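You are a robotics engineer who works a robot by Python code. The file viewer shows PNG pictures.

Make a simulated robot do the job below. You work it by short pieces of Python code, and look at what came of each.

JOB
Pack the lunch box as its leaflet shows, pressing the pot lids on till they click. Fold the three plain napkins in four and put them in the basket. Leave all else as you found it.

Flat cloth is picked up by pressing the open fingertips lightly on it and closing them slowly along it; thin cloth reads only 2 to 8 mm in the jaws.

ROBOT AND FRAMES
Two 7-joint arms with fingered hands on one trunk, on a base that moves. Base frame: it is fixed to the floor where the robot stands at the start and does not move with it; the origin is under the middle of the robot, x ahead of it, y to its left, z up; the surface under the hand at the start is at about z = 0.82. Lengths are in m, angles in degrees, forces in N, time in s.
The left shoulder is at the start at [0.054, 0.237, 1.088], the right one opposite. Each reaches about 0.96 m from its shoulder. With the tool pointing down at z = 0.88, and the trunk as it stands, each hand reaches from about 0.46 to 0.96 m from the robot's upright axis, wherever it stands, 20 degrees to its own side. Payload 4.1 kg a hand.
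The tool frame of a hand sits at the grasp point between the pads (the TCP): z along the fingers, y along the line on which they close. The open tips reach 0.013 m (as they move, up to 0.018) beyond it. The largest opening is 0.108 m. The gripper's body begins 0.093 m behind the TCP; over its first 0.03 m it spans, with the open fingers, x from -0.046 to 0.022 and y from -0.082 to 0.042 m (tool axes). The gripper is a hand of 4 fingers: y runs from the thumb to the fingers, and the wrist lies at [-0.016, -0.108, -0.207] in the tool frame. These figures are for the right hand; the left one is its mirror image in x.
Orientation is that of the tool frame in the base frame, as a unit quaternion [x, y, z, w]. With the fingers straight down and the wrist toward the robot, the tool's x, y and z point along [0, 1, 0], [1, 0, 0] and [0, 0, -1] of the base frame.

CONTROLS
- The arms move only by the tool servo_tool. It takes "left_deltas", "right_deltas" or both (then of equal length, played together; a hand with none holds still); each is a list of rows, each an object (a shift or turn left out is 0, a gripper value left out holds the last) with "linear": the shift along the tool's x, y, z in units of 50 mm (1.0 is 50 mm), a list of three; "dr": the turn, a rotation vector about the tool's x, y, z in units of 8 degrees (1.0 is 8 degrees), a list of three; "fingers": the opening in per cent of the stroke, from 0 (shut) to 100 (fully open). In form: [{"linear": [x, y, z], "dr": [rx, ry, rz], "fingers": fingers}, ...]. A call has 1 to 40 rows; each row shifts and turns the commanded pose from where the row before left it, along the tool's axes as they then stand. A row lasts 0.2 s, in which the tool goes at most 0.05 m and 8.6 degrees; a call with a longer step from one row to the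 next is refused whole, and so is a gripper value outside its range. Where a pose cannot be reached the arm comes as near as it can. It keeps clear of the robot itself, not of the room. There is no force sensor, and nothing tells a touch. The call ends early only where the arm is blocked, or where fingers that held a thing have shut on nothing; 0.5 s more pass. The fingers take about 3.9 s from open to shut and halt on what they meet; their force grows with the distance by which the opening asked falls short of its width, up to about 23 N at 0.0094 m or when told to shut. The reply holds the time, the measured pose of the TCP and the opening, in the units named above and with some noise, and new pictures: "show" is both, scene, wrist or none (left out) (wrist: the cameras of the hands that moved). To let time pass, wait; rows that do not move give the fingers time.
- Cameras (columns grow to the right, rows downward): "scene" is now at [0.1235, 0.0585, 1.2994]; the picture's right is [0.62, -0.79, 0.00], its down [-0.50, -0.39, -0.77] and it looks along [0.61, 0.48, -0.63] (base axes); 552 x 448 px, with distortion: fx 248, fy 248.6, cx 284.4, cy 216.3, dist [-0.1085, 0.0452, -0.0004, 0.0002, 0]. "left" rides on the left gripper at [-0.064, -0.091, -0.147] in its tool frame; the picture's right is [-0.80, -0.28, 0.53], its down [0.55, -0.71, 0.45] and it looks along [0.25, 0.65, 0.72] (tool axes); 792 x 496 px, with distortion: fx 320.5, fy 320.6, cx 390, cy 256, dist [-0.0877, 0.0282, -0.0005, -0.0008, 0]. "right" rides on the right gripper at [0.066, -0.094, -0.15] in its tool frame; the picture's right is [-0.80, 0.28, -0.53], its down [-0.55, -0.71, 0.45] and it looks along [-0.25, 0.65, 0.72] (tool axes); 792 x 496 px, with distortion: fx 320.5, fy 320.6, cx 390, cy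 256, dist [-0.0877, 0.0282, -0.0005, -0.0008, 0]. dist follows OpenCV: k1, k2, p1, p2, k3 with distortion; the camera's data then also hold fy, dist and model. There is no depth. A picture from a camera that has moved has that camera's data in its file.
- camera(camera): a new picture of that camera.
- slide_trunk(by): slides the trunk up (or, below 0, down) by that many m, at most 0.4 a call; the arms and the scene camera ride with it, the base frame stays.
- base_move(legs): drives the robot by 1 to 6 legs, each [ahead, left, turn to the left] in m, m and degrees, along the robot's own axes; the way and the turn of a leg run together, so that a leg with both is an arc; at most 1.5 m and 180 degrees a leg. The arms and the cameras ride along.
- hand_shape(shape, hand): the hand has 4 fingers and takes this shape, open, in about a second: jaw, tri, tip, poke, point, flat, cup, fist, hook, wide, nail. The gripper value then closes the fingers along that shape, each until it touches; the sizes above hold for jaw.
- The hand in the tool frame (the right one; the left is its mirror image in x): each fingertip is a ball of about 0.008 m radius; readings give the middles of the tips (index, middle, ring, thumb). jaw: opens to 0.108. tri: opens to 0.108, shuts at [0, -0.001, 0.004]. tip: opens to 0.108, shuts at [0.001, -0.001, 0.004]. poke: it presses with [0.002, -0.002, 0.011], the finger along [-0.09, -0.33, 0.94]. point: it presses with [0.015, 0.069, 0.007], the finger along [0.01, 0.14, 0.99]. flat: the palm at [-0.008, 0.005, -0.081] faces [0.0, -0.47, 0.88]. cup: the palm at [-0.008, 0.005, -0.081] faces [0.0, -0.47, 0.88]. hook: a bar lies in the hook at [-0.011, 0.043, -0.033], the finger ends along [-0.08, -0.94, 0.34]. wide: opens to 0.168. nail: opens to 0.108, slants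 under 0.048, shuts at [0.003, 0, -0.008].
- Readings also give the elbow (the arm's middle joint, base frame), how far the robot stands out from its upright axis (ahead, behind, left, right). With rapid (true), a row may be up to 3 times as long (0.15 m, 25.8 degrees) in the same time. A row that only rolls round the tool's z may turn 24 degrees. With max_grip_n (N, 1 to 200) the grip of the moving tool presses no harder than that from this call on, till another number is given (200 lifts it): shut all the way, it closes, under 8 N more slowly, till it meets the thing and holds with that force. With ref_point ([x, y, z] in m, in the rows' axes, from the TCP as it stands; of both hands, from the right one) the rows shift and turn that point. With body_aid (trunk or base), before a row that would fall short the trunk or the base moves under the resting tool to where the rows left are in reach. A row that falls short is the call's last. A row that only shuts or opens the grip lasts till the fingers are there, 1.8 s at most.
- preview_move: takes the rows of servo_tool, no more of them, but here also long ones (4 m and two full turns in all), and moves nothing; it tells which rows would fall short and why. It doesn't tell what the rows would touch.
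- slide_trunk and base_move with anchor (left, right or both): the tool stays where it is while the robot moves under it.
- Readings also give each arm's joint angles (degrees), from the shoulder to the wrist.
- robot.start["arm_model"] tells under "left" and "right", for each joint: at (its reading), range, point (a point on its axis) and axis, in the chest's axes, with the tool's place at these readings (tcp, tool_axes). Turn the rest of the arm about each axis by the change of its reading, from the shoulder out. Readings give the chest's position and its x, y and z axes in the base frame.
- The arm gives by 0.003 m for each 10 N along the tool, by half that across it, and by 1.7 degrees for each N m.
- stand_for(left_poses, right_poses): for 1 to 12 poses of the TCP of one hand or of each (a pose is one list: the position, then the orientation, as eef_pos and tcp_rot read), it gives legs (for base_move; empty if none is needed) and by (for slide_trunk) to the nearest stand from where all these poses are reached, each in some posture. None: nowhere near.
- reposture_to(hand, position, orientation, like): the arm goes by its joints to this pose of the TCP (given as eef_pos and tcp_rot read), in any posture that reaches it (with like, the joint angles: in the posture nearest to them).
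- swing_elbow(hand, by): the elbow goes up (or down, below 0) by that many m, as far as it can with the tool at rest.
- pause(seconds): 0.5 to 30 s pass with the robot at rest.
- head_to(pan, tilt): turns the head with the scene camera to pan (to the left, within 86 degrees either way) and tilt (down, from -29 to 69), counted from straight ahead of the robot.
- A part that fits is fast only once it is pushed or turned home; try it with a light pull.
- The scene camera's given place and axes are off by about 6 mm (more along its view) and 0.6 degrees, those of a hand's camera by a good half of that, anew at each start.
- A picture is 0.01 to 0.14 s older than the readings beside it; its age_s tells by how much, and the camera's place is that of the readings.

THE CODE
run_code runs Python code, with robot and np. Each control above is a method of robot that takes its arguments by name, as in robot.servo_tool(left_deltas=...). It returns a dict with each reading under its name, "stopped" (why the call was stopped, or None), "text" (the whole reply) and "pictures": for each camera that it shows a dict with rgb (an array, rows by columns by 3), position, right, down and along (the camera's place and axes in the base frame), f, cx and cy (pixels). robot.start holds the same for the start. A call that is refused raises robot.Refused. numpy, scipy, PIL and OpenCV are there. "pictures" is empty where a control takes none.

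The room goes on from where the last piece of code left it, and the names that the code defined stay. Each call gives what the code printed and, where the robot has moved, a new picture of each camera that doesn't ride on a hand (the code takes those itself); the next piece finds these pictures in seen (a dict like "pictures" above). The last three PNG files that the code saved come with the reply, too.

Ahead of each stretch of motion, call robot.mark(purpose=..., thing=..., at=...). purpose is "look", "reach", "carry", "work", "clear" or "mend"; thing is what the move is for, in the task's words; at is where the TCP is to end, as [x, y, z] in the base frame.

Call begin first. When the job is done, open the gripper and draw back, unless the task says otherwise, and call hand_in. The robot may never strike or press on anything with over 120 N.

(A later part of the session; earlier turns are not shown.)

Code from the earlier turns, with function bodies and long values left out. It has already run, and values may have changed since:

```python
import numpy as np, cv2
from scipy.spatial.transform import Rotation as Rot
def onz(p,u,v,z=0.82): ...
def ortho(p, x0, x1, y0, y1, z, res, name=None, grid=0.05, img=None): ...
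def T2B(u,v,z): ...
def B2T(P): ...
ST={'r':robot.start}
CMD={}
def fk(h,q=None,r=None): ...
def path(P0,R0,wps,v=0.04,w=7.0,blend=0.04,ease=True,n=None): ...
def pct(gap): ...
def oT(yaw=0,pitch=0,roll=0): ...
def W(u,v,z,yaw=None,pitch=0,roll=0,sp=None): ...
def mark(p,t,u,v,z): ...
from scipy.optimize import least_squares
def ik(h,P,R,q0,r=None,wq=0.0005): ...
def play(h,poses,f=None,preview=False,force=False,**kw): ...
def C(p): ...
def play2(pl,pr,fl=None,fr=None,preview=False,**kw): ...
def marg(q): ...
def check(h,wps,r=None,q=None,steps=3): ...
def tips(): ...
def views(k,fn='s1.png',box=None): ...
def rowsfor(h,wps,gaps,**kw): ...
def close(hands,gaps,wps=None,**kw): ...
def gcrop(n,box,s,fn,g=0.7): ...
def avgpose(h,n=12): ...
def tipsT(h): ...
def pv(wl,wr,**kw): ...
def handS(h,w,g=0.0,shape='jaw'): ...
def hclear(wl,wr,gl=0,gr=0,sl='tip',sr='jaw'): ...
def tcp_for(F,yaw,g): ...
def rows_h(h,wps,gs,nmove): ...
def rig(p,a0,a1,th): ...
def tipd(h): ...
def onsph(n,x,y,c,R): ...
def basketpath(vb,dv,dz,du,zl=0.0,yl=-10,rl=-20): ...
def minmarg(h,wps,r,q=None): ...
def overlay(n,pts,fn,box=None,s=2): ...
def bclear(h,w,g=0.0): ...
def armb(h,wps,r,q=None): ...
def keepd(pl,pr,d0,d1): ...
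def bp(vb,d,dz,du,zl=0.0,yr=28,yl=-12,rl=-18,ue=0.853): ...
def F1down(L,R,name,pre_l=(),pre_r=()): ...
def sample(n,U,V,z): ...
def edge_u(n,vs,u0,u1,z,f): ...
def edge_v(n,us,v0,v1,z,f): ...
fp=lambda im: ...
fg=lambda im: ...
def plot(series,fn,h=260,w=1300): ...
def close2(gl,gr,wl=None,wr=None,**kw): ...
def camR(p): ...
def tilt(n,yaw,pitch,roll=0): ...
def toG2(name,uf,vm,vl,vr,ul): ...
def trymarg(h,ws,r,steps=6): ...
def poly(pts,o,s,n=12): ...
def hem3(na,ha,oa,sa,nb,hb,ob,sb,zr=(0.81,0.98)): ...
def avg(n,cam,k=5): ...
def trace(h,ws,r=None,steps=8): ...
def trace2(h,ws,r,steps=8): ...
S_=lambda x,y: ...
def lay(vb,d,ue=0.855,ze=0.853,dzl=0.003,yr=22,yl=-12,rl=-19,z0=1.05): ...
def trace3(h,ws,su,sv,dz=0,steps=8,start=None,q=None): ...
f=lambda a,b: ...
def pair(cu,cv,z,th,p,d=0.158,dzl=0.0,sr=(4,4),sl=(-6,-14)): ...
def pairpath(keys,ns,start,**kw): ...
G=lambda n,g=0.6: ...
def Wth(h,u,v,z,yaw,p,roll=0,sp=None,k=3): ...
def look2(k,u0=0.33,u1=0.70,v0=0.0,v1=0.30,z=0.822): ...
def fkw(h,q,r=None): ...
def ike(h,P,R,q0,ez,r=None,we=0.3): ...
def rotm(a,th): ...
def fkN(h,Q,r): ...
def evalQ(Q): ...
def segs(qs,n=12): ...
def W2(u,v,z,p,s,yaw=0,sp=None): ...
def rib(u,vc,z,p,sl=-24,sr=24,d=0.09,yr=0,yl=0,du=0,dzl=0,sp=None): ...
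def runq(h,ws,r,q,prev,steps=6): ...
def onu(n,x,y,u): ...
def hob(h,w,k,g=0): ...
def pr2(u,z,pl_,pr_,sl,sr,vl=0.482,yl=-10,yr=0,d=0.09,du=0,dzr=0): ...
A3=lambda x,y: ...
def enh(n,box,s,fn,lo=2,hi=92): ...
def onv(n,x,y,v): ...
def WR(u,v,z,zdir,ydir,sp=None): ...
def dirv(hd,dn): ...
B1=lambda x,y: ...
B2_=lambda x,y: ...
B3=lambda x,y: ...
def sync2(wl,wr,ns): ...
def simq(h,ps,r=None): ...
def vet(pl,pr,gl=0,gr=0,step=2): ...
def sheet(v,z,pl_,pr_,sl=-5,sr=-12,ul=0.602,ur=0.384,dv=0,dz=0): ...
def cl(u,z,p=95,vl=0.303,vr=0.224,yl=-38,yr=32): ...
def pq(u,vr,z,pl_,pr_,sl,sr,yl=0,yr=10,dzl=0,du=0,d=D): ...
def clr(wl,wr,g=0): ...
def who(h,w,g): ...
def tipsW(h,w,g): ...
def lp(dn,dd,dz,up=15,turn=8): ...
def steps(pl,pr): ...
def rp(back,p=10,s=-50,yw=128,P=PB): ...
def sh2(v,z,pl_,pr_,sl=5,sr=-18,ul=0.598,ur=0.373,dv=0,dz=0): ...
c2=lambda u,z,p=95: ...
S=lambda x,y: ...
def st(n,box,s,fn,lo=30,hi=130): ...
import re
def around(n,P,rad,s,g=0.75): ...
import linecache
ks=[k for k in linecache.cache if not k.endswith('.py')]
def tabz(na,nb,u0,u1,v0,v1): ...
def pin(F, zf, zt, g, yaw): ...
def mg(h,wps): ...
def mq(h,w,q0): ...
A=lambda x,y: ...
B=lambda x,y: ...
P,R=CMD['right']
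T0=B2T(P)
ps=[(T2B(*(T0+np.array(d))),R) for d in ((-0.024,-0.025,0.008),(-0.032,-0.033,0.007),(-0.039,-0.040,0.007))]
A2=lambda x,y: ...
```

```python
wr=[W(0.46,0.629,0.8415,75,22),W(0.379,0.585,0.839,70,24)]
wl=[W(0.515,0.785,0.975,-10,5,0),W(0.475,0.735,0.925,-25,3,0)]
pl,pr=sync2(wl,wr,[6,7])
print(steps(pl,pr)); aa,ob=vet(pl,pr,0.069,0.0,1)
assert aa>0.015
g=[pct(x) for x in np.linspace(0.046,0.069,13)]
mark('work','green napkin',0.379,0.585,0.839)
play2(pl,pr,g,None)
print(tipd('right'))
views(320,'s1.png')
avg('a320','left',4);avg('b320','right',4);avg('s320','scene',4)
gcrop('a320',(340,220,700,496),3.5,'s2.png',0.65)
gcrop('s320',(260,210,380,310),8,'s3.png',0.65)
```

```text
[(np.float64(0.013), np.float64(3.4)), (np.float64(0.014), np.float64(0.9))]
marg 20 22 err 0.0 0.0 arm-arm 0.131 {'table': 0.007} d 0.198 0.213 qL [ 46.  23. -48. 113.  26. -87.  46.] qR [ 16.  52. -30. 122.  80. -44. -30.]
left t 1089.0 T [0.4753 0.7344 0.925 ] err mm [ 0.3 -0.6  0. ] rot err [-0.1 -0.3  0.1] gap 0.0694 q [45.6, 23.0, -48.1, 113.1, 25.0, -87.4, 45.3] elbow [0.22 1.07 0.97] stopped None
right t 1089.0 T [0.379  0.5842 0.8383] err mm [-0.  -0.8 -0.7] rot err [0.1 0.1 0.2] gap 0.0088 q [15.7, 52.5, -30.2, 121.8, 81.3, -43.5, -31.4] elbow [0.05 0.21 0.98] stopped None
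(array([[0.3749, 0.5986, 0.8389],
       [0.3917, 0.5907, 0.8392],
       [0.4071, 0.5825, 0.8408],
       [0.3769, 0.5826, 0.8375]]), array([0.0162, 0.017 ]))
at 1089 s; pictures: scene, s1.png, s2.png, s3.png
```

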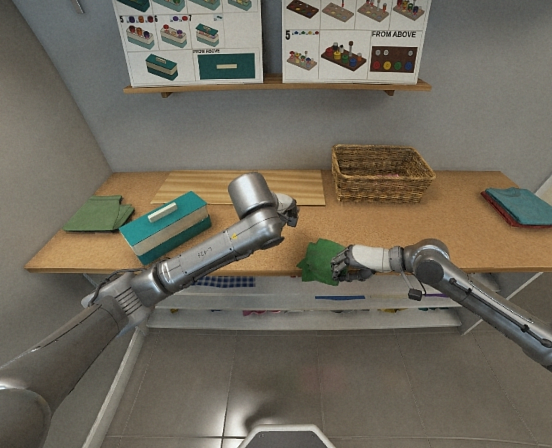

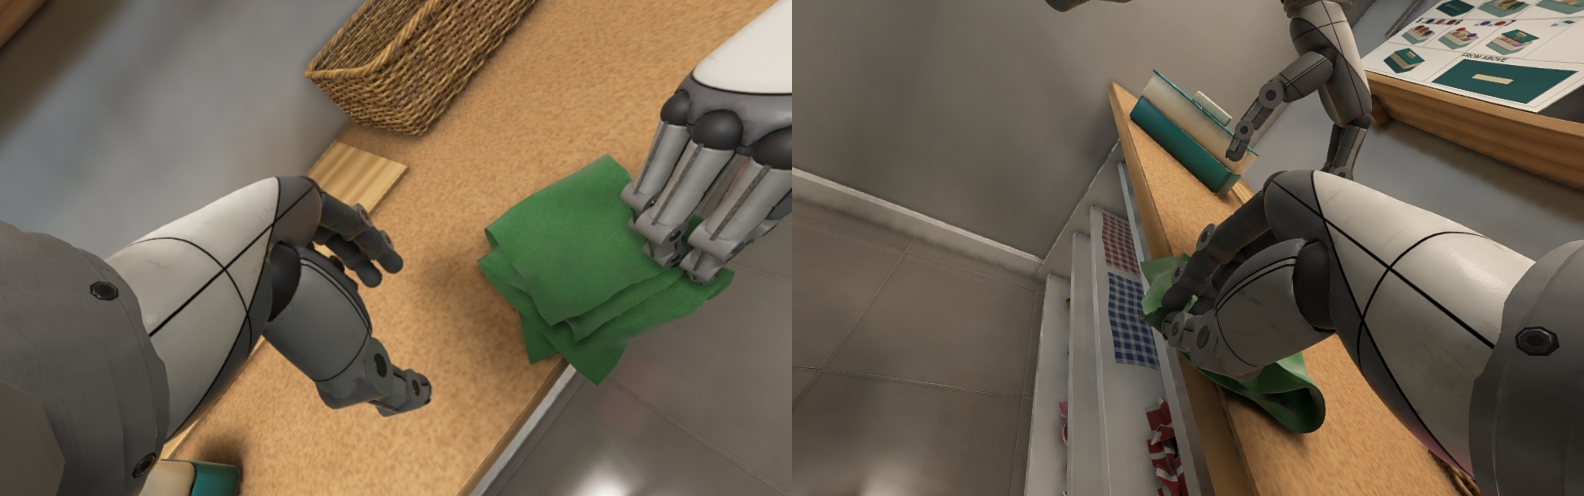

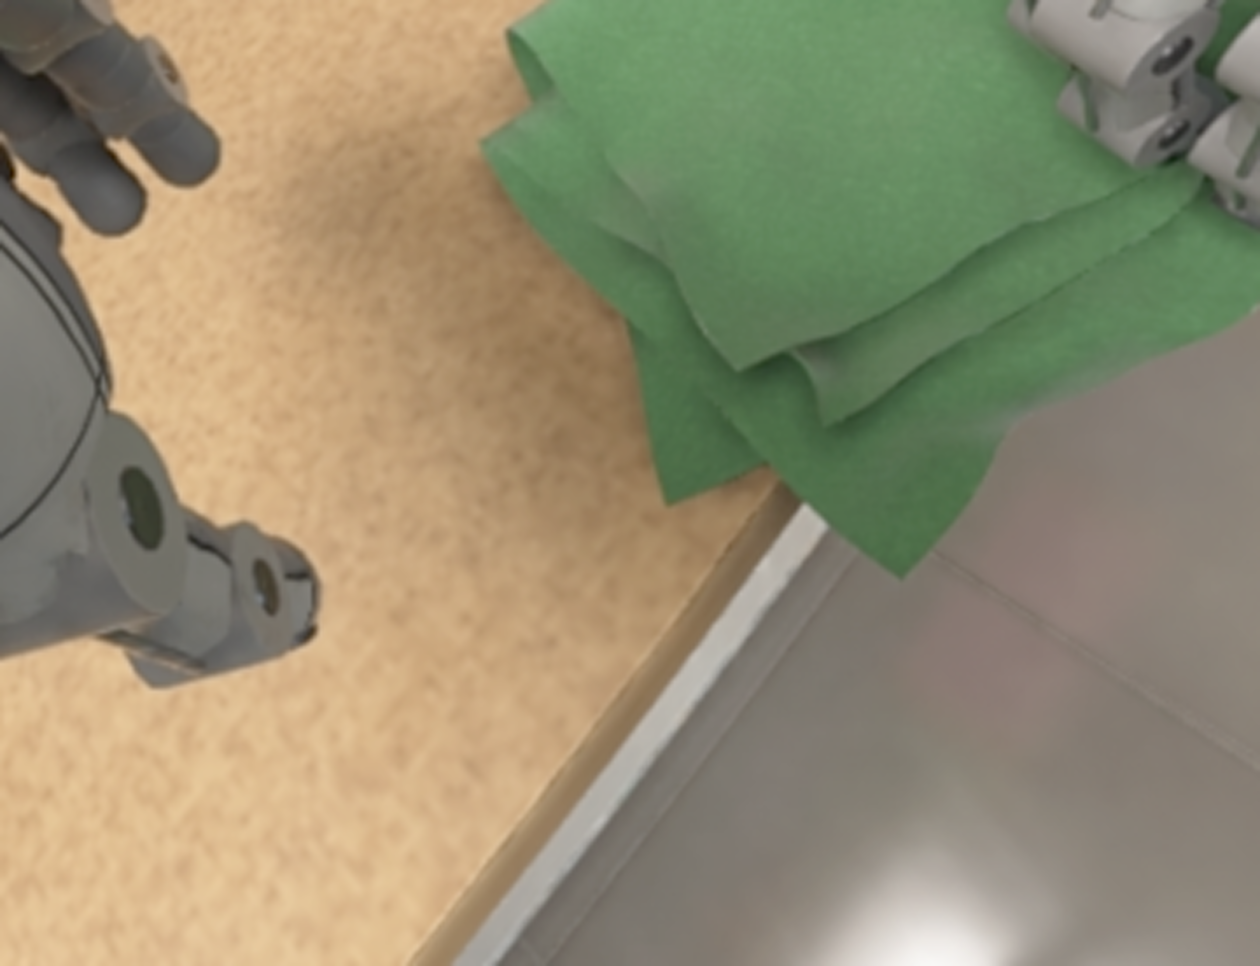

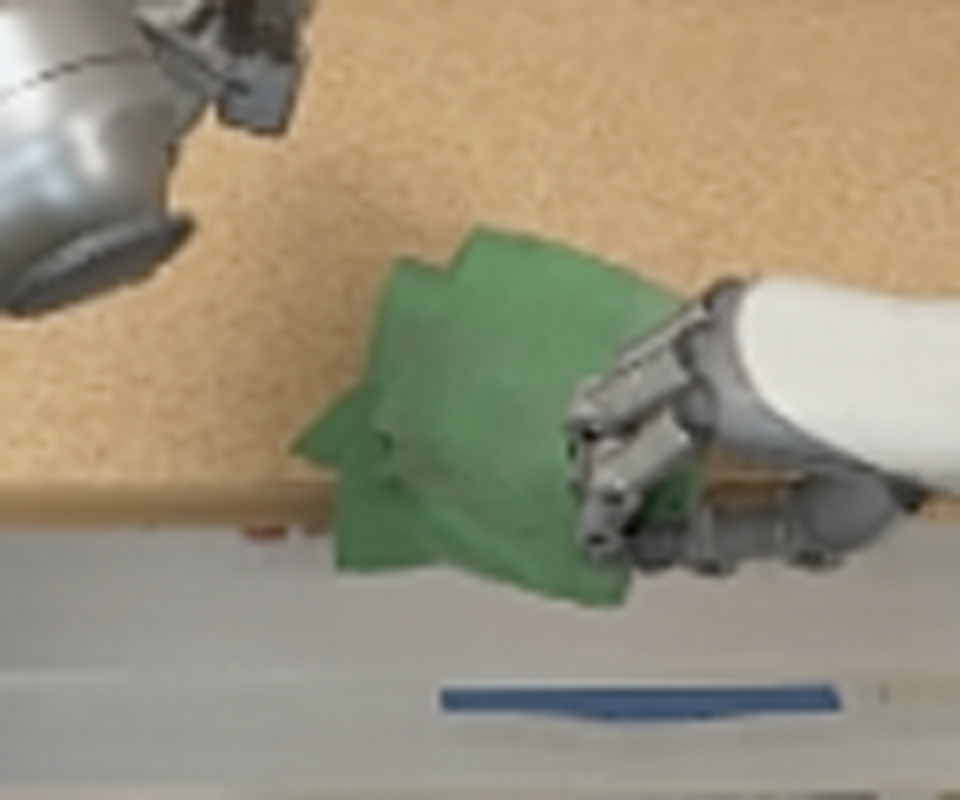

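```python
A2=lambda x,y:(340+(x+.5)/3.5-.5,220+(y+.5)/3.5-.5)
for nm,a,z in [('OT',(737,372),0.835),('IT',(826,428),0.833),('IB',(902,578),0.820),('OB',(668,505),0.820),('OBxIB hem',(768,462),0.821),('OBxIB edge',(625,315),0.821),('spine oL',(508,33),0.843),('spine iL',(482,145),0.824),('ispine x outer',(535,103),0.825),('edge',(775,485),0.8175),('edge2',(420,955),0.8175)]:
    print(nm,onz(C('a320'),*A2(*a),z).round(3))
ortho(C('a320'),0.34,0.56,0.52,0.76,0.824,0.00025,'s1.png',0.02,img=G('a320'))
```

```text
OT [0.431 0.674 0.835]
IT [0.412 0.674 0.833]
IB [0.389 0.688 0.82 ]
OB [0.431 0.703 0.82 ]
OBxIB hem [0.42  0.684 0.821]
OBxIB edge [0.463 0.673 0.821]
spine oL [0.522 0.63  0.843]
spine iL [0.52  0.655 0.824]
ispine x outer [0.514 0.638 0.825]
edge [0.417 0.686 0.818]
edge2 [0.417 0.805 0.818]
at 1089 s; pictures: s1.png
```

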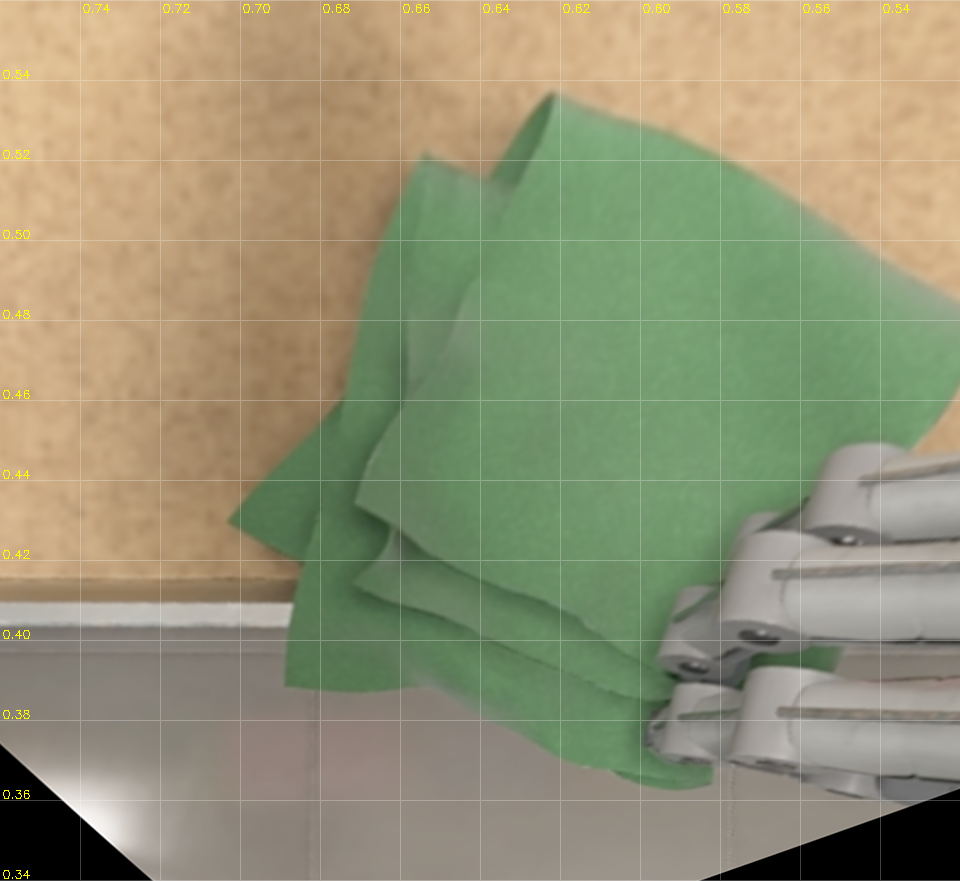

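```python
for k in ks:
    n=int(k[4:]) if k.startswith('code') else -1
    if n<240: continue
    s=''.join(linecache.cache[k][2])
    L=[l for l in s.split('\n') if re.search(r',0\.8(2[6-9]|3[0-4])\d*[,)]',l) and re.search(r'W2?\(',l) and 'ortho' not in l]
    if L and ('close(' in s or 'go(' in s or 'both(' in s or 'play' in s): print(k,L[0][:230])
print(ST['r']['left_fingertips'])
```

```text
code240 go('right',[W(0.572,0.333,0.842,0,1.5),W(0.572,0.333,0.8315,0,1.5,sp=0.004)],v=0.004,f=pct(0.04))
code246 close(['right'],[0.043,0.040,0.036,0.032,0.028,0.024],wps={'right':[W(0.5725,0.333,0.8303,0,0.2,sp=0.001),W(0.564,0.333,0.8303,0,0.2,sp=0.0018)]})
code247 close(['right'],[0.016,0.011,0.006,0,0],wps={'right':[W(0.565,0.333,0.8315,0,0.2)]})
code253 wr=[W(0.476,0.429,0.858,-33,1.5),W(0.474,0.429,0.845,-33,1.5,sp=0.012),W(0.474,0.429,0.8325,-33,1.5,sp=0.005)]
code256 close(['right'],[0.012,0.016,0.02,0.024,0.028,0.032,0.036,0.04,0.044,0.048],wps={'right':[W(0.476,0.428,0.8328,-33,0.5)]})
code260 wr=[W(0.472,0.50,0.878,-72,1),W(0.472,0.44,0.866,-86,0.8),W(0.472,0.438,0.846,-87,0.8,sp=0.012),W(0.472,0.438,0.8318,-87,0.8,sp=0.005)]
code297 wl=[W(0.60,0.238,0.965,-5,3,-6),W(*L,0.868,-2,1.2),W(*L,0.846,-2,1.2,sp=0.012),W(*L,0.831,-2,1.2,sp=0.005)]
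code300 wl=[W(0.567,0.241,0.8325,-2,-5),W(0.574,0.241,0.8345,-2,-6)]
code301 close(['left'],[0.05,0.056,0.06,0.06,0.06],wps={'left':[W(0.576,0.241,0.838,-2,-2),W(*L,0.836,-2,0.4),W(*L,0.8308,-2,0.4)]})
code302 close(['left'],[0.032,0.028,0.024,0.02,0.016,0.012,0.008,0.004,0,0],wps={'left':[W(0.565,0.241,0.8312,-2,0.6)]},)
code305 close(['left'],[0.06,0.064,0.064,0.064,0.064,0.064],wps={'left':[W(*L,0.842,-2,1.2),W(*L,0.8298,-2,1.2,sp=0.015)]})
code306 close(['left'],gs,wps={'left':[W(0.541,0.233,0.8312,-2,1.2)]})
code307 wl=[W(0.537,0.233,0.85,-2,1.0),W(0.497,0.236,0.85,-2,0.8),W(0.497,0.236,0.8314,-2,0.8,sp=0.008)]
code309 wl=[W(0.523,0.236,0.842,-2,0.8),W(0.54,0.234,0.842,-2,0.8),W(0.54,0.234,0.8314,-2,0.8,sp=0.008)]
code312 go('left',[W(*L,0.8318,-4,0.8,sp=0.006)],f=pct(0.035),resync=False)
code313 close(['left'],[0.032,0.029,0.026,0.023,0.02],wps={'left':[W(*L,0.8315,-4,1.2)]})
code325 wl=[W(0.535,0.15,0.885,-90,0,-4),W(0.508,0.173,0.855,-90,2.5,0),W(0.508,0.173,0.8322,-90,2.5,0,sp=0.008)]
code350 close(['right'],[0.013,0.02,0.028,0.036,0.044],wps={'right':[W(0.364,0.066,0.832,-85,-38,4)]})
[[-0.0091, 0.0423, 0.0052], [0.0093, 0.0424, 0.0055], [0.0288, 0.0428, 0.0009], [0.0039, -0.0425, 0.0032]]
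at 1089 s; pictures: none, as the robot has not moved
```

```python
def two(h,th,ix,zt,zi):
    # pose and gap that put thumb at th and index at ix
    d=np.array([ix[0]-th[0],ix[1]-th[1],zi-zt]); L=np.linalg.norm(d); s=-1 if h=='left' else 1
    g_=L-0.017
    for _ in range(4):
        I=np.array([s*0.009,0.008+g_/2,np.interp(g_,[0.07,0.108],[0.0052,0.004])]); Tm=np.array([s*(0.001-0.074*g_),-0.008-g_/2,np.interp(g_,[0.07,0.108],[0.0032,0.002])])
        g_+=L-np.linalg.norm(I-Tm)
    f=lambda x: (oT(x[0],x[1],0).apply(I-Tm)-(T2B(*d)-T2B(0,0,0)))*100
    x=least_squares(f,[np.degrees(np.arctan2(d[1],d[0])),0]).x; R=oT(x[0],x[1],0)
    return (T2B(th[0],th[1],zt)-R.apply(Tm),R,None),g_,x
wA,gA,xA=two('left',(0.432,0.694),(0.5065,0.652),0.826,0.828); print(B2T(wA[0]),gA,xA)
wh=(wA[0]+[0,0,0.024],wA[1],None)
pl=path(*CMD['left'],[(wA[0]+[0,0.004,0.05],wA[1],None),wh],n=6); pr=[CMD['right']]*len(pl)
print(steps(pl,pr)); aa,ob=vet(pl,pr,gA,0,1); print(hclear(wA,CMD['right'],gA,0.02,'jaw','jaw'))
assert aa>0.015
mark('reach','green napkin',*B2T(wh[0]))
play('left',pl,pct(gA))
avg('a321','left',4); print(tipsT('left'))
gcrop('a321',(300,200,660,496),3.5,'s2.png',0.65)
ortho(C('a321'),0.36,0.56,0.54,0.76,0.822,0.00025,'s1.png',0.02,img=G('a321'))
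```

```text
[0.46993216 0.67537685 0.8311953 ] 0.06851872583835217 [-20.62163397   2.71111937]
[(np.float64(0.019), np.float64(1.2)), (np.float64(0.0), np.float64(0.0))]
marg 28 22 err 0.0 0.0 arm-arm 0.073 {'table': 0.014} d 0.129 0.188 qL [ 43.  15. -55. 102.  15. -83.  52.] qR [ 16.  52. -31. 122.  80. -44. -30.]
(0.058, 9, 18)
left t 1090.7 T [0.4702 0.6755 0.8545] err mm [ 0.3  0.1 -0.7] rot err [ 0.1 -0.1  0.1] gap 0.0694 q [43.7, 14.9, -55.9, 102.6, 14.7, -83.2, 52.1] elbow [0.21 1.02 0.95] stopped None
[[0.5069 0.6521 0.8513]
 [0.5134 0.6693 0.8511]
 [0.5204 0.6875 0.8557]
 [0.432  0.694  0.8493]]
at 1091 s; pictures: scene, s2.png, s1.png
```

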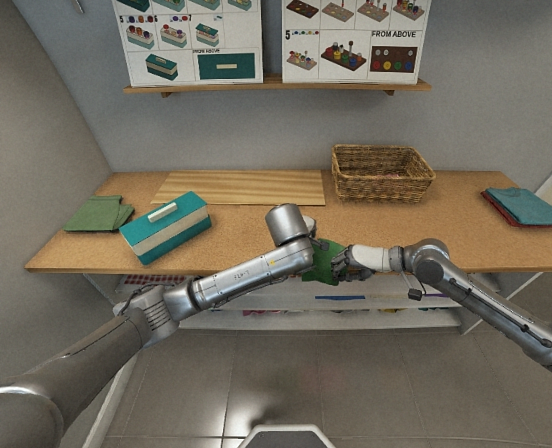

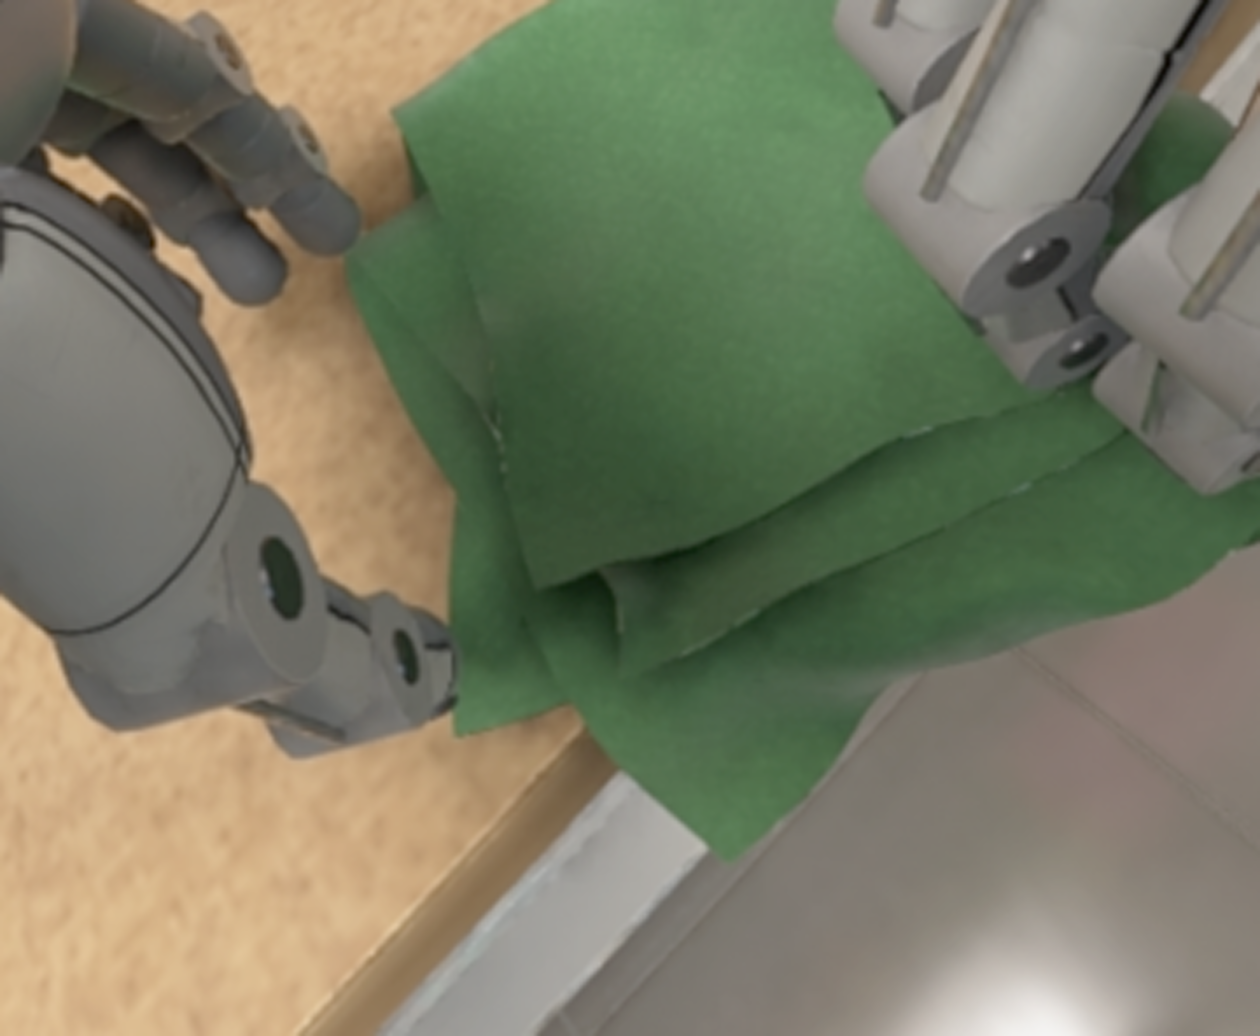

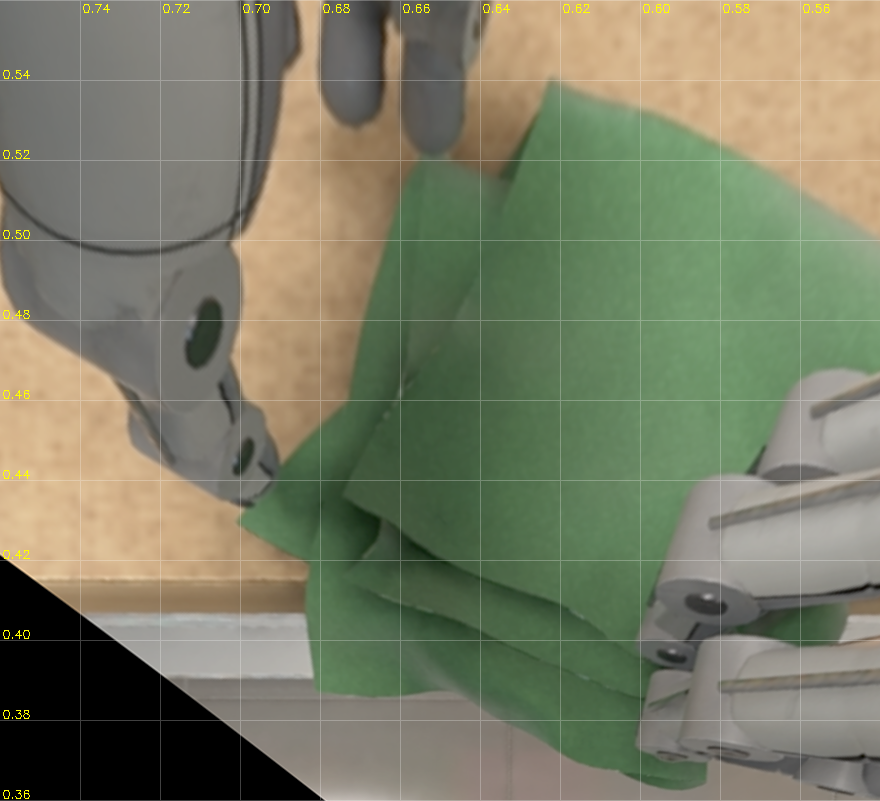

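```python
def qpose(h,q):
    pts,M=fk(h,np.array(q,float),ST['r']); return pts[-1],Rot.from_matrix(M)
def desc(P,R):
    Rt=Rot.from_euler('z',-9.3,degrees=True)*R; return B2T(P).round(3),Rt.apply([0,0,1]).round(2),Rt.apply([0,1,0]).round(2)
q0=np.array(ST['r']['right_joint angles']); wt=W(0.325,0.555,0.80,10,88)
qt,_=ik('right',wt[0],wt[1],np.array([-9,2,-15,85,-8,56,5.]),ST['r']); print(qt.round(),marg(qt))
for t in np.linspace(0,1,6):
    q=q0+(qt-q0)*t; print(q.round(),*desc(*qpose('right',q)))
for mid in ([W(0.372,0.565,0.862,68,26),W(0.33,0.54,0.85,42,56),wt],):
    ps=path(*CMD['right'],mid,n=18); Q,e=simq('right',ps)
    for q in Q[::2]+[Q[-1]]: print(q.round(),round(marg(q)))
    play('right',ps,preview=True)
```

```text
[-22.  -2. -13.  90.  -8.  55.   2.] 20.666537038524602
[ 16.  52. -30. 122.  81. -44. -31.] [0.378 0.583 0.84 ] [ 0.14  0.39 -0.91] [0.31 0.86 0.41]
[  8.  41. -27. 116.  63. -24. -25.] [0.449 0.58  0.832] [ 0.44  0.48 -0.76] [0.48 0.59 0.65]
[  1.  31. -23. 109.  46.  -4. -18.] [0.477 0.55  0.825] [ 0.7   0.43 -0.57] [0.48 0.31 0.82]
[ -7.  20. -20. 103.  28.  15. -11.] [0.457 0.52  0.815] [ 0.87  0.3  -0.38] [0.36 0.11 0.93]
[-14.   9. -17.  97.  10.  35.  -5.] [0.401 0.518 0.806] [ 0.96  0.2  -0.19] [0.19 0.02 0.98]
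[-22.  -2. -13.  90.  -8.  55.   2.] [0.325 0.555 0.8  ] [ 0.98  0.17 -0.03] [0.03 0.01 1.  ]
[ 14.  54. -28. 124.  82. -43. -30.] 20
[  6.  54. -24. 127.  80. -35. -31.] 17
[ -3.  51. -20. 129.  79. -26. -35.] 15
[-10.  48. -18. 130.  84. -16. -45.] 14
[-17.  37. -10. 128. 100. -18. -66.] 16
[-22.  21.  -1. 125. 111. -27. -87.] 19
[ -24.    6.    6.  120.  120.  -37. -105.] 24
[ -24.   -6.   12.  112.  128.  -47. -120.] 17
[ -22.  -15.   18.  103.  135.  -58. -133.] 8
[ -21.  -17.   20.  100.  137.  -61. -137.] 6
every row is in reach
right fingertips at the last pose, as now bent (base frame): [[0.233, 0.609, 0.81], [0.238, 0.592, 0.809], [0.242, 0.575, 0.807], [0.231, 0.602, 0.796]]
at 1091 s; pictures: scene
```

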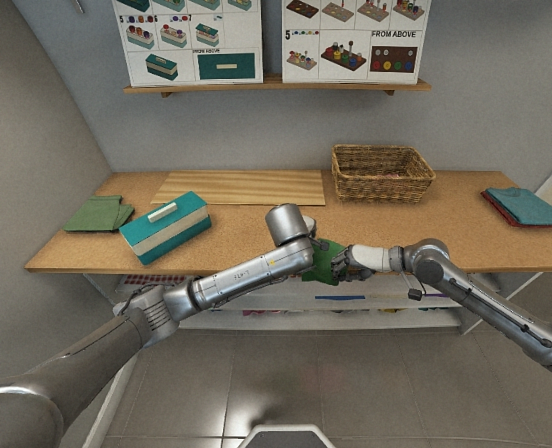

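```python
wt=W(0.335,0.562,0.80,12,88)
for y1,p1,y2,p2,r2 in ((30,28,15,58,0),(15,28,5,58,0),(15,25,0,55,-15),(15,25,0,55,15),(5,25,-5,55,0)):
    mid=[W(0.372,0.565,0.862,64,25),W(0.35,0.55,0.865,y1,p1),W(0.338,0.555,0.83,y2,p2,r2),wt]
    ps=path(*CMD['right'],mid,n=22); Q,e=simq('right',ps)
    print((y1,p1,y2,p2,r2),round(min(marg(q) for q in Q)),round(e,2),[tuple(q[4:].round().astype(int).tolist()) for q in Q[5::3]],Q[-1].round())
```

```text
(30, 28, 15, 58, 0) 6 0.0 [(38, -49, 0), (18, -51, 5), (11, -30, -2), (10, -6, -9), (12, 21, -12), (12, 47, -13)] [-18.  10. -26.  94.  13.  53. -13.]
(15, 28, 5, 58, 0) 6 0.0 [(32, -51, 3), (8, -57, 9), (-8, -42, 9), (-12, -10, 3), (-8, 20, 0), (-3, 48, -1)] [-20.   2. -18.  91.  -2.  53.  -1.]
(15, 25, 0, 55, -15) 6 0.0 [(27, -55, 6), (1, -63, 13), (-21, -39, 10), (-32, -2, 1), (-22, 24, 2), (-12, 50, 5)] [-20.  -3. -12.  89. -11.  55.   5.]
(15, 25, 0, 55, 15) 6 0.0 [(27, -55, 6), (1, -63, 13), (-11, -39, 14), (-13, -9, 12), (-9, 21, 8), (-7, 49, 3)] [-20.  -1. -15.  90.  -7.  54.   2.]
(5, 25, -5, 55, 0) 3 0.0 [(25, -56, 6), (-1, -63, 14), (-24, -50, 19), (-37, -8, 17), (-28, 24, 13), (-20, 51, 11)] [-20.  -7.  -7.  87. -18.  57.  11.]
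at 1091 s; pictures: none, as the robot has not moved
```

```python
wA,gA,xA=two('left',(0.432,0.693),(0.5075,0.651),0.826,0.828)
pl=[(wA[0]+[0,0,dz],wA[1]) for dz in (0.014,0.007,0.003,0.0008,0)]
Pr,Rr=CMD['right']; rel=[(Pr+Rr.apply([0,-y,0])*[1,1,0.3]+[0,0,z],Rr) for y,z in ((0.003,0.0),(0.007,0.001),(0.010,0.003),(0.012,0.008))]
mid=[W(0.372,0.562,0.866,63,25),W(0.365,0.535,0.872,33,31),W(0.342,0.548,0.835,17,60),wt]
ps=path(*rel[-1],mid,n=20)
pr=[CMD['right']]*5+rel+ps; pl=pl+[pl[-1]]*(len(pr)-5)
gr=[0]*5+[0.008,0.016,0.024,0.03]+list(np.linspace(0.032,0.085,20))
print(steps(pl,pr)); aa,ob=vet(pl,pr,gA,0.05,1)
tt=[tipsW('right',p,g_) for p,g_ in zip(pr,gr)]
print([ (round(float(t[:,0].max()),3),round(float(t[:,2].min()),3)) for t in tt[8::2]])
play2(pl,pr,pct(gA),[pct(x) for x in gr],preview=True)
```

```text
[(np.float64(0.01), np.float64(0.3)), (np.float64(0.011), np.float64(5.2))]
marg 33 8 err 0.0 0.0 arm-arm 0.047 {'table': -0.001} d 0.128 0.179 qL [ 42.  15. -57. 100.  13. -80.  52.] qR [-18.  13. -29.  95.  18.  53. -17.]
[(0.409, 0.833), (0.408, 0.848), (0.407, 0.852), (0.405, 0.852), (0.402, 0.846), (0.394, 0.832), (0.383, 0.814), (0.372, 0.797), (0.362, 0.779), (0.352, 0.762), (0.343, 0.748)]
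['every row is in reach', 'left fingertips at the last pose, as now bent (base frame): [[0.396, 0.724, 0.828], [0.399, 0.742, 0.828], [0.404, 0.761, 0.832], [0.316, 0.753, 0.826]]']
at 1091 s; pictures: scene
```

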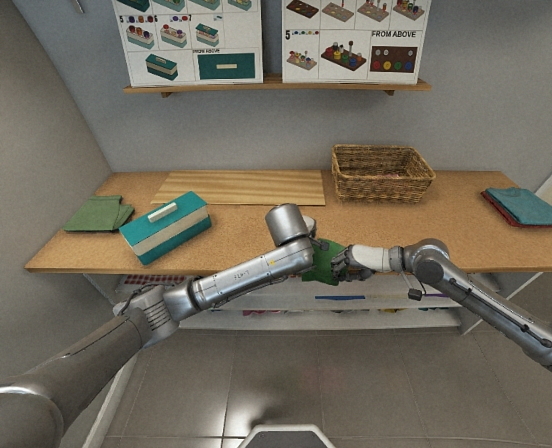

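```python
mark('reach','green napkin',*B2T(wt[0]))
play2(pl,pr,pct(gA),[pct(x) for x in gr])
print(tipsT('left'))
views(322,'s1.png')
avg('a322','left',4);avg('b322','right',4)
ortho(C('a322'),0.34,0.56,0.50,0.74,0.824,0.00025,'s2.png',0.02,img=G('a322'))
gcrop('b322',(100,200,460,420),3.5,'s3.png',0.6)
```

```text
left t 1096.9 T [0.4706 0.6747 0.8352] err mm [0.2 0.4 4. ] rot err [ 0.2  0.5 -0.2] gap 0.063 q [42.8, 14.4, -56.6, 99.9, 14.2, -80.8, 51.8] elbow [0.2  1.01 0.94] stopped None
right t 1096.9 T [0.3349 0.5617 0.7991] err mm [-0.1 -0.3 -0.9] rot err [ 0.1 -0.1  0.2] gap 0.0853 q [-17.4, 12.9, -29.0, 94.3, 17.6, 53.6, -16.4] elbow [-0.17  0.43  0.84] stopped None
[[0.504  0.654  0.8319]
 [0.5093 0.6693 0.8321]
 [0.5116 0.6896 0.8357]
 [0.4324 0.6933 0.8304]]
at 1097 s; pictures: scene, s1.png, s2.png, s3.png
```

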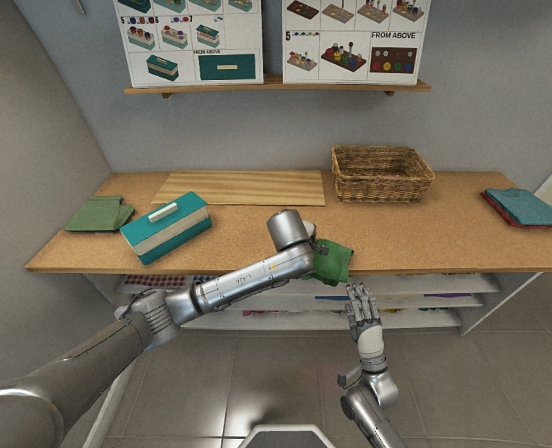

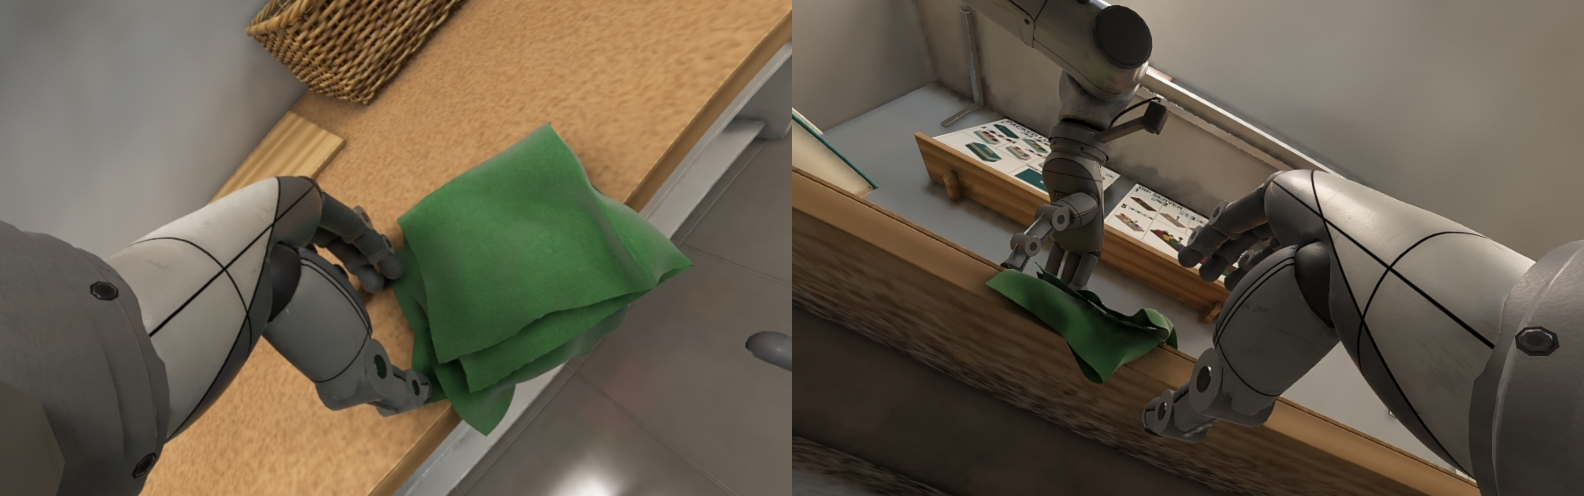

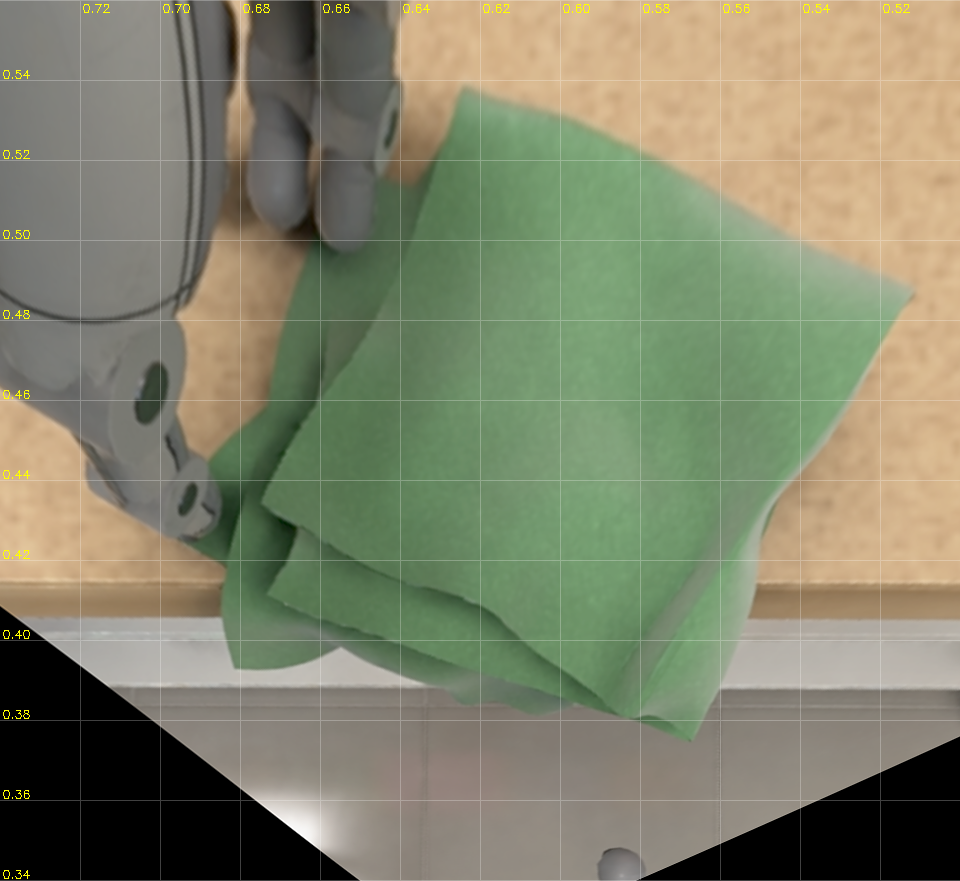

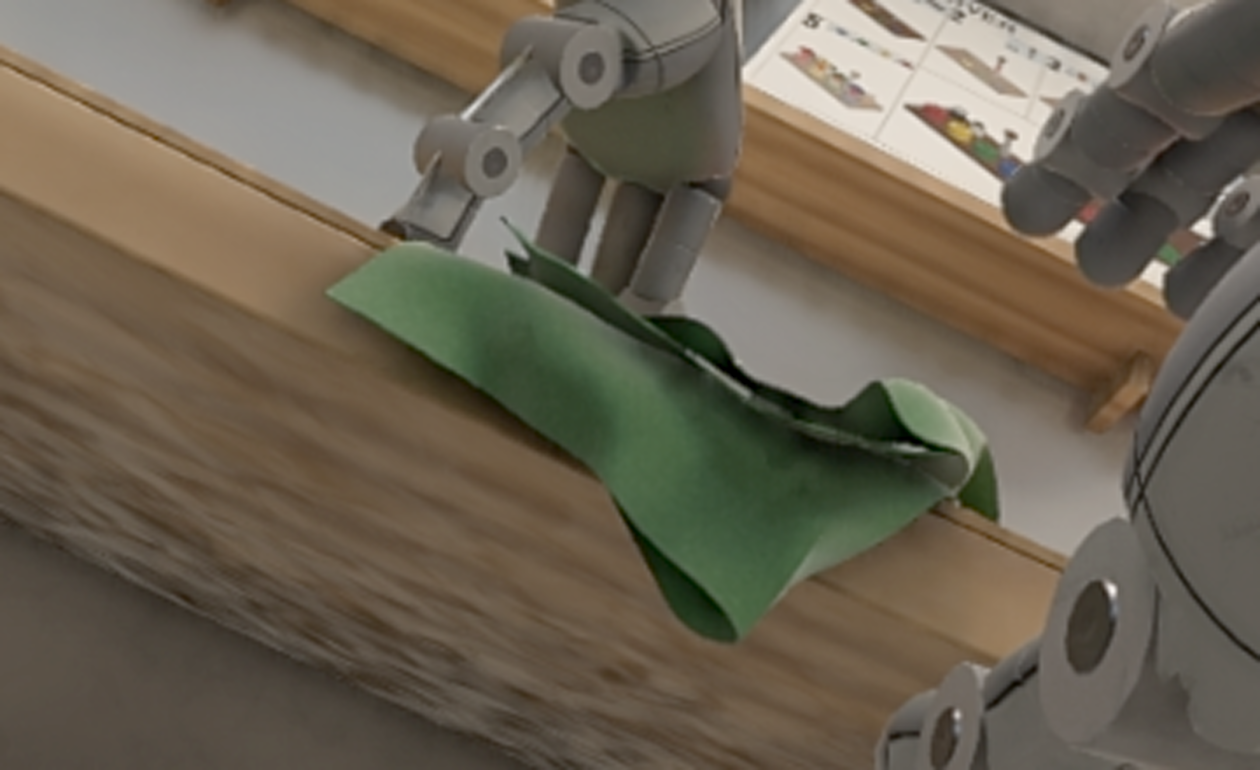

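```python
ps=[];gs=[]
for t in (0,0.15,0.3,0.45,0.6,0.75,0.9,1,1):
    w,g_,x=two('left',(0.432-0.003*t,0.693),(0.5065+0.023*t,0.652-0.008*t),0.8287,0.8303); ps.append((w[0],w[1])); gs.append(g_)
print(np.round(gs,3))
mark('work','green napkin',*B2T(ps[-1][0]))
play('left',ps,[pct(x) for x in gs])
print(tipsT('left'))
avg('a323','left',4);avg('b323','right',4)
ortho(C('a323'),0.34,0.56,0.50,0.74,0.824,0.00025,'s2.png',0.02,img=G('a323'))
gcrop('b323',(100,200,460,420),3.5,'s3.png',0.6)
```

```text
[0.068 0.072 0.076 0.08  0.084 0.088 0.092 0.095 0.095]
left t 1099.3 T [0.4795 0.6705 0.8333] err mm [-0.2  0.6  0.4] rot err [0.2 0.3 0.1] gap 0.0975 q [43.6, 12.8, -56.3, 97.2, 13.6, -81.6, 53.1] elbow [0.21 1.   0.94] stopped None
[[0.5295 0.6454 0.8298]
 [0.5356 0.6613 0.8302]
 [0.5402 0.6793 0.8352]
 [0.4254 0.6955 0.8291]]
at 1099 s; pictures: scene, s2.png, s3.png
```

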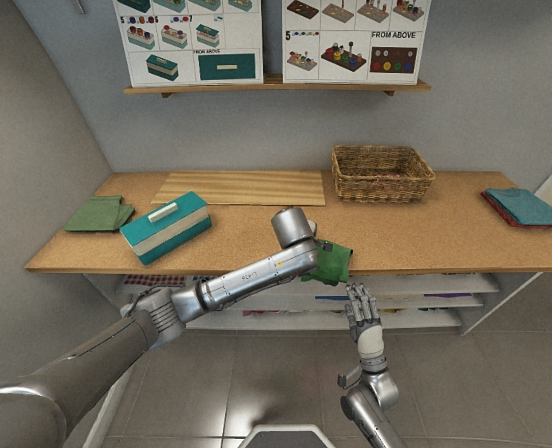

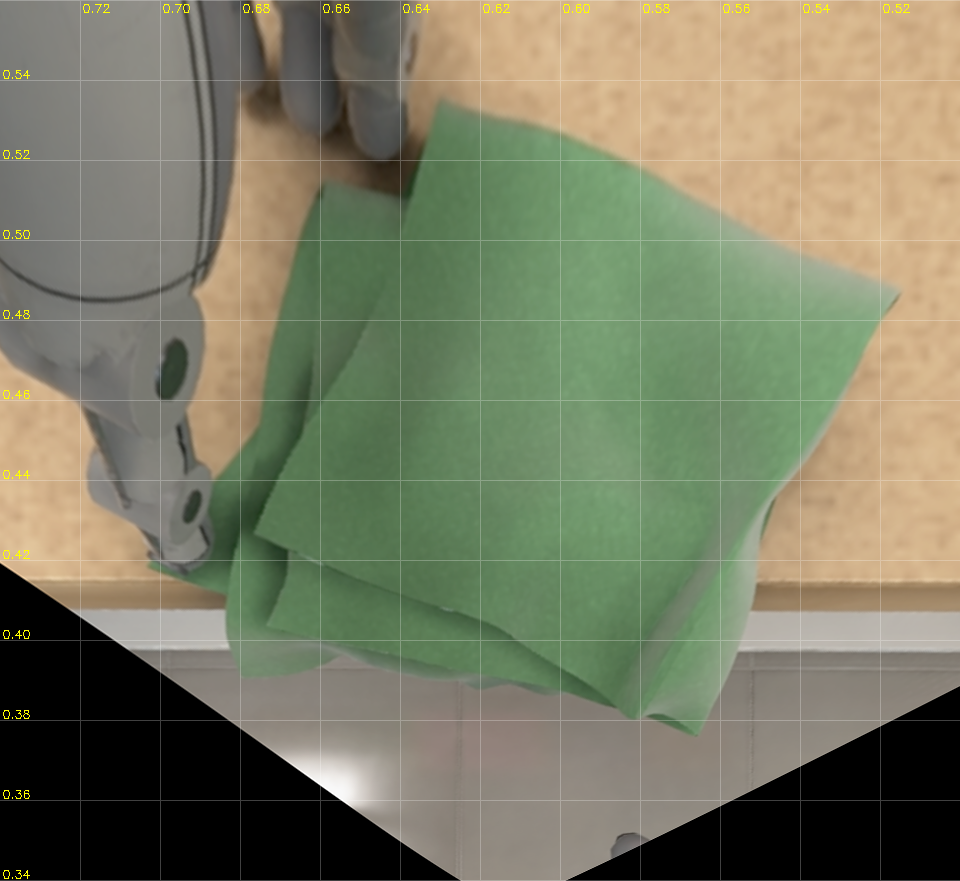

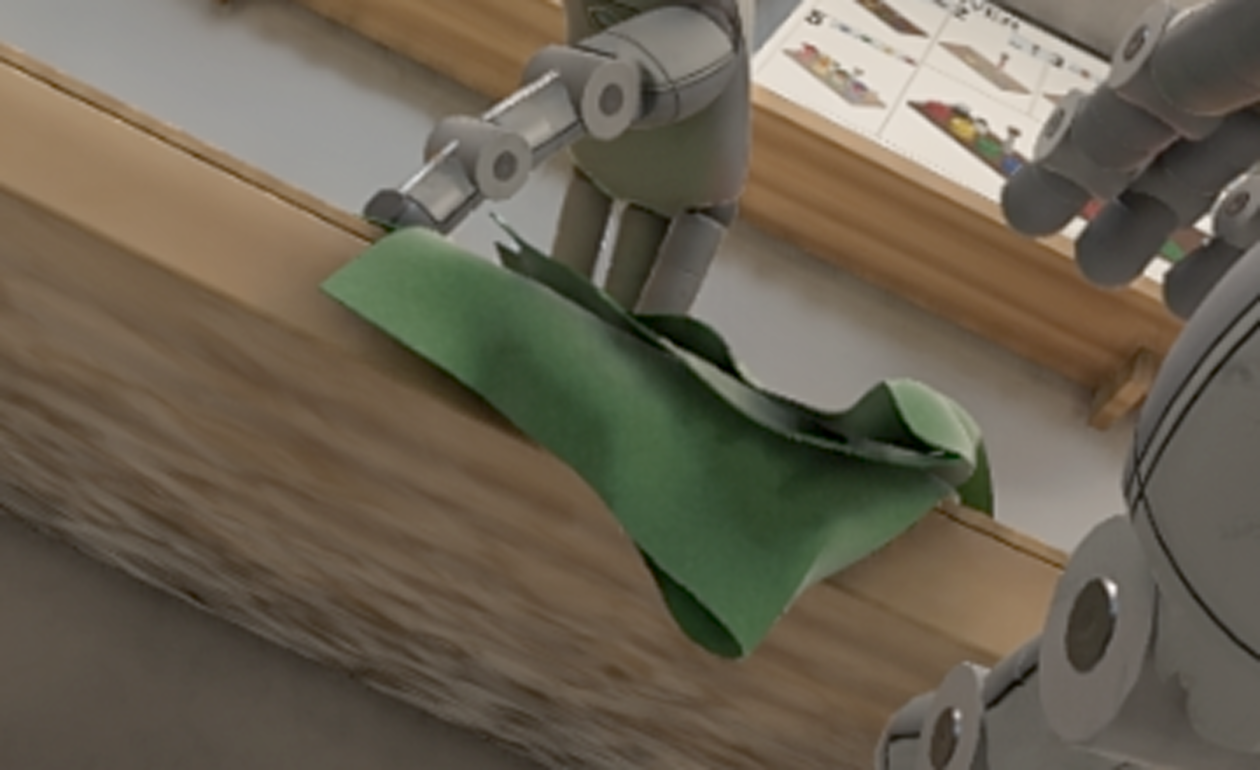

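```python
ps=[];gs=[]
th=(0.4265,0.695)
for ix,zi in (((0.526,0.646),0.835),((0.520,0.648),0.837),((0.514,0.650),0.837),((0.508,0.652),0.836),((0.504,0.653),0.834),((0.503,0.653),0.830),((0.503,0.653),0.8272),((0.503,0.653),0.8265)):
    w,g_,x=two('left',th,ix,0.8292,zi); ps.append((w[0],w[1])); gs.append(g_)
for t in (0.15,0.3,0.45,0.6,0.75,0.9,1,1):
    w,g_,x=two('left',(th[0]+0.002*t,th[1]-0.001*t),(0.503+0.025*t,0.653-0.008*t),0.8292,0.8265); ps.append((w[0],w[1])); gs.append(g_)
print(np.round(gs,3))
mark('mend','green napkin',*B2T(ps[-1][0]))
play('left',ps,[pct(x) for x in gs])
print(tipsT('left'))
avg('a324','left',4);avg('b324','right',4)
ortho(C('a324'),0.34,0.56,0.50,0.74,0.824,0.00025,'s2.png',0.02,img=G('a324'))
gcrop('b324',(100,200,460,420),3.5,'s3.png',0.6)
```

```text
[0.094 0.088 0.082 0.075 0.071 0.07  0.07  0.07  0.074 0.077 0.081 0.084
 0.088 0.092 0.094 0.094]
left t 1103.0 T [0.4785 0.6707 0.8339] err mm [-0.3 -0.2  2.6] rot err [-0.2 -0.8 -0.3] gap 0.0954 q [44.4, 13.2, -56.3, 97.1, 15.7, -81.8, 52.9] elbow [0.21 1.   0.95] stopped None
[[0.5294 0.6443 0.8299]
 [0.5372 0.661  0.8302]
 [0.5393 0.6788 0.8346]
 [0.4283 0.6943 0.8309]]
at 1103 s; pictures: scene, s2.png, s3.png
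```

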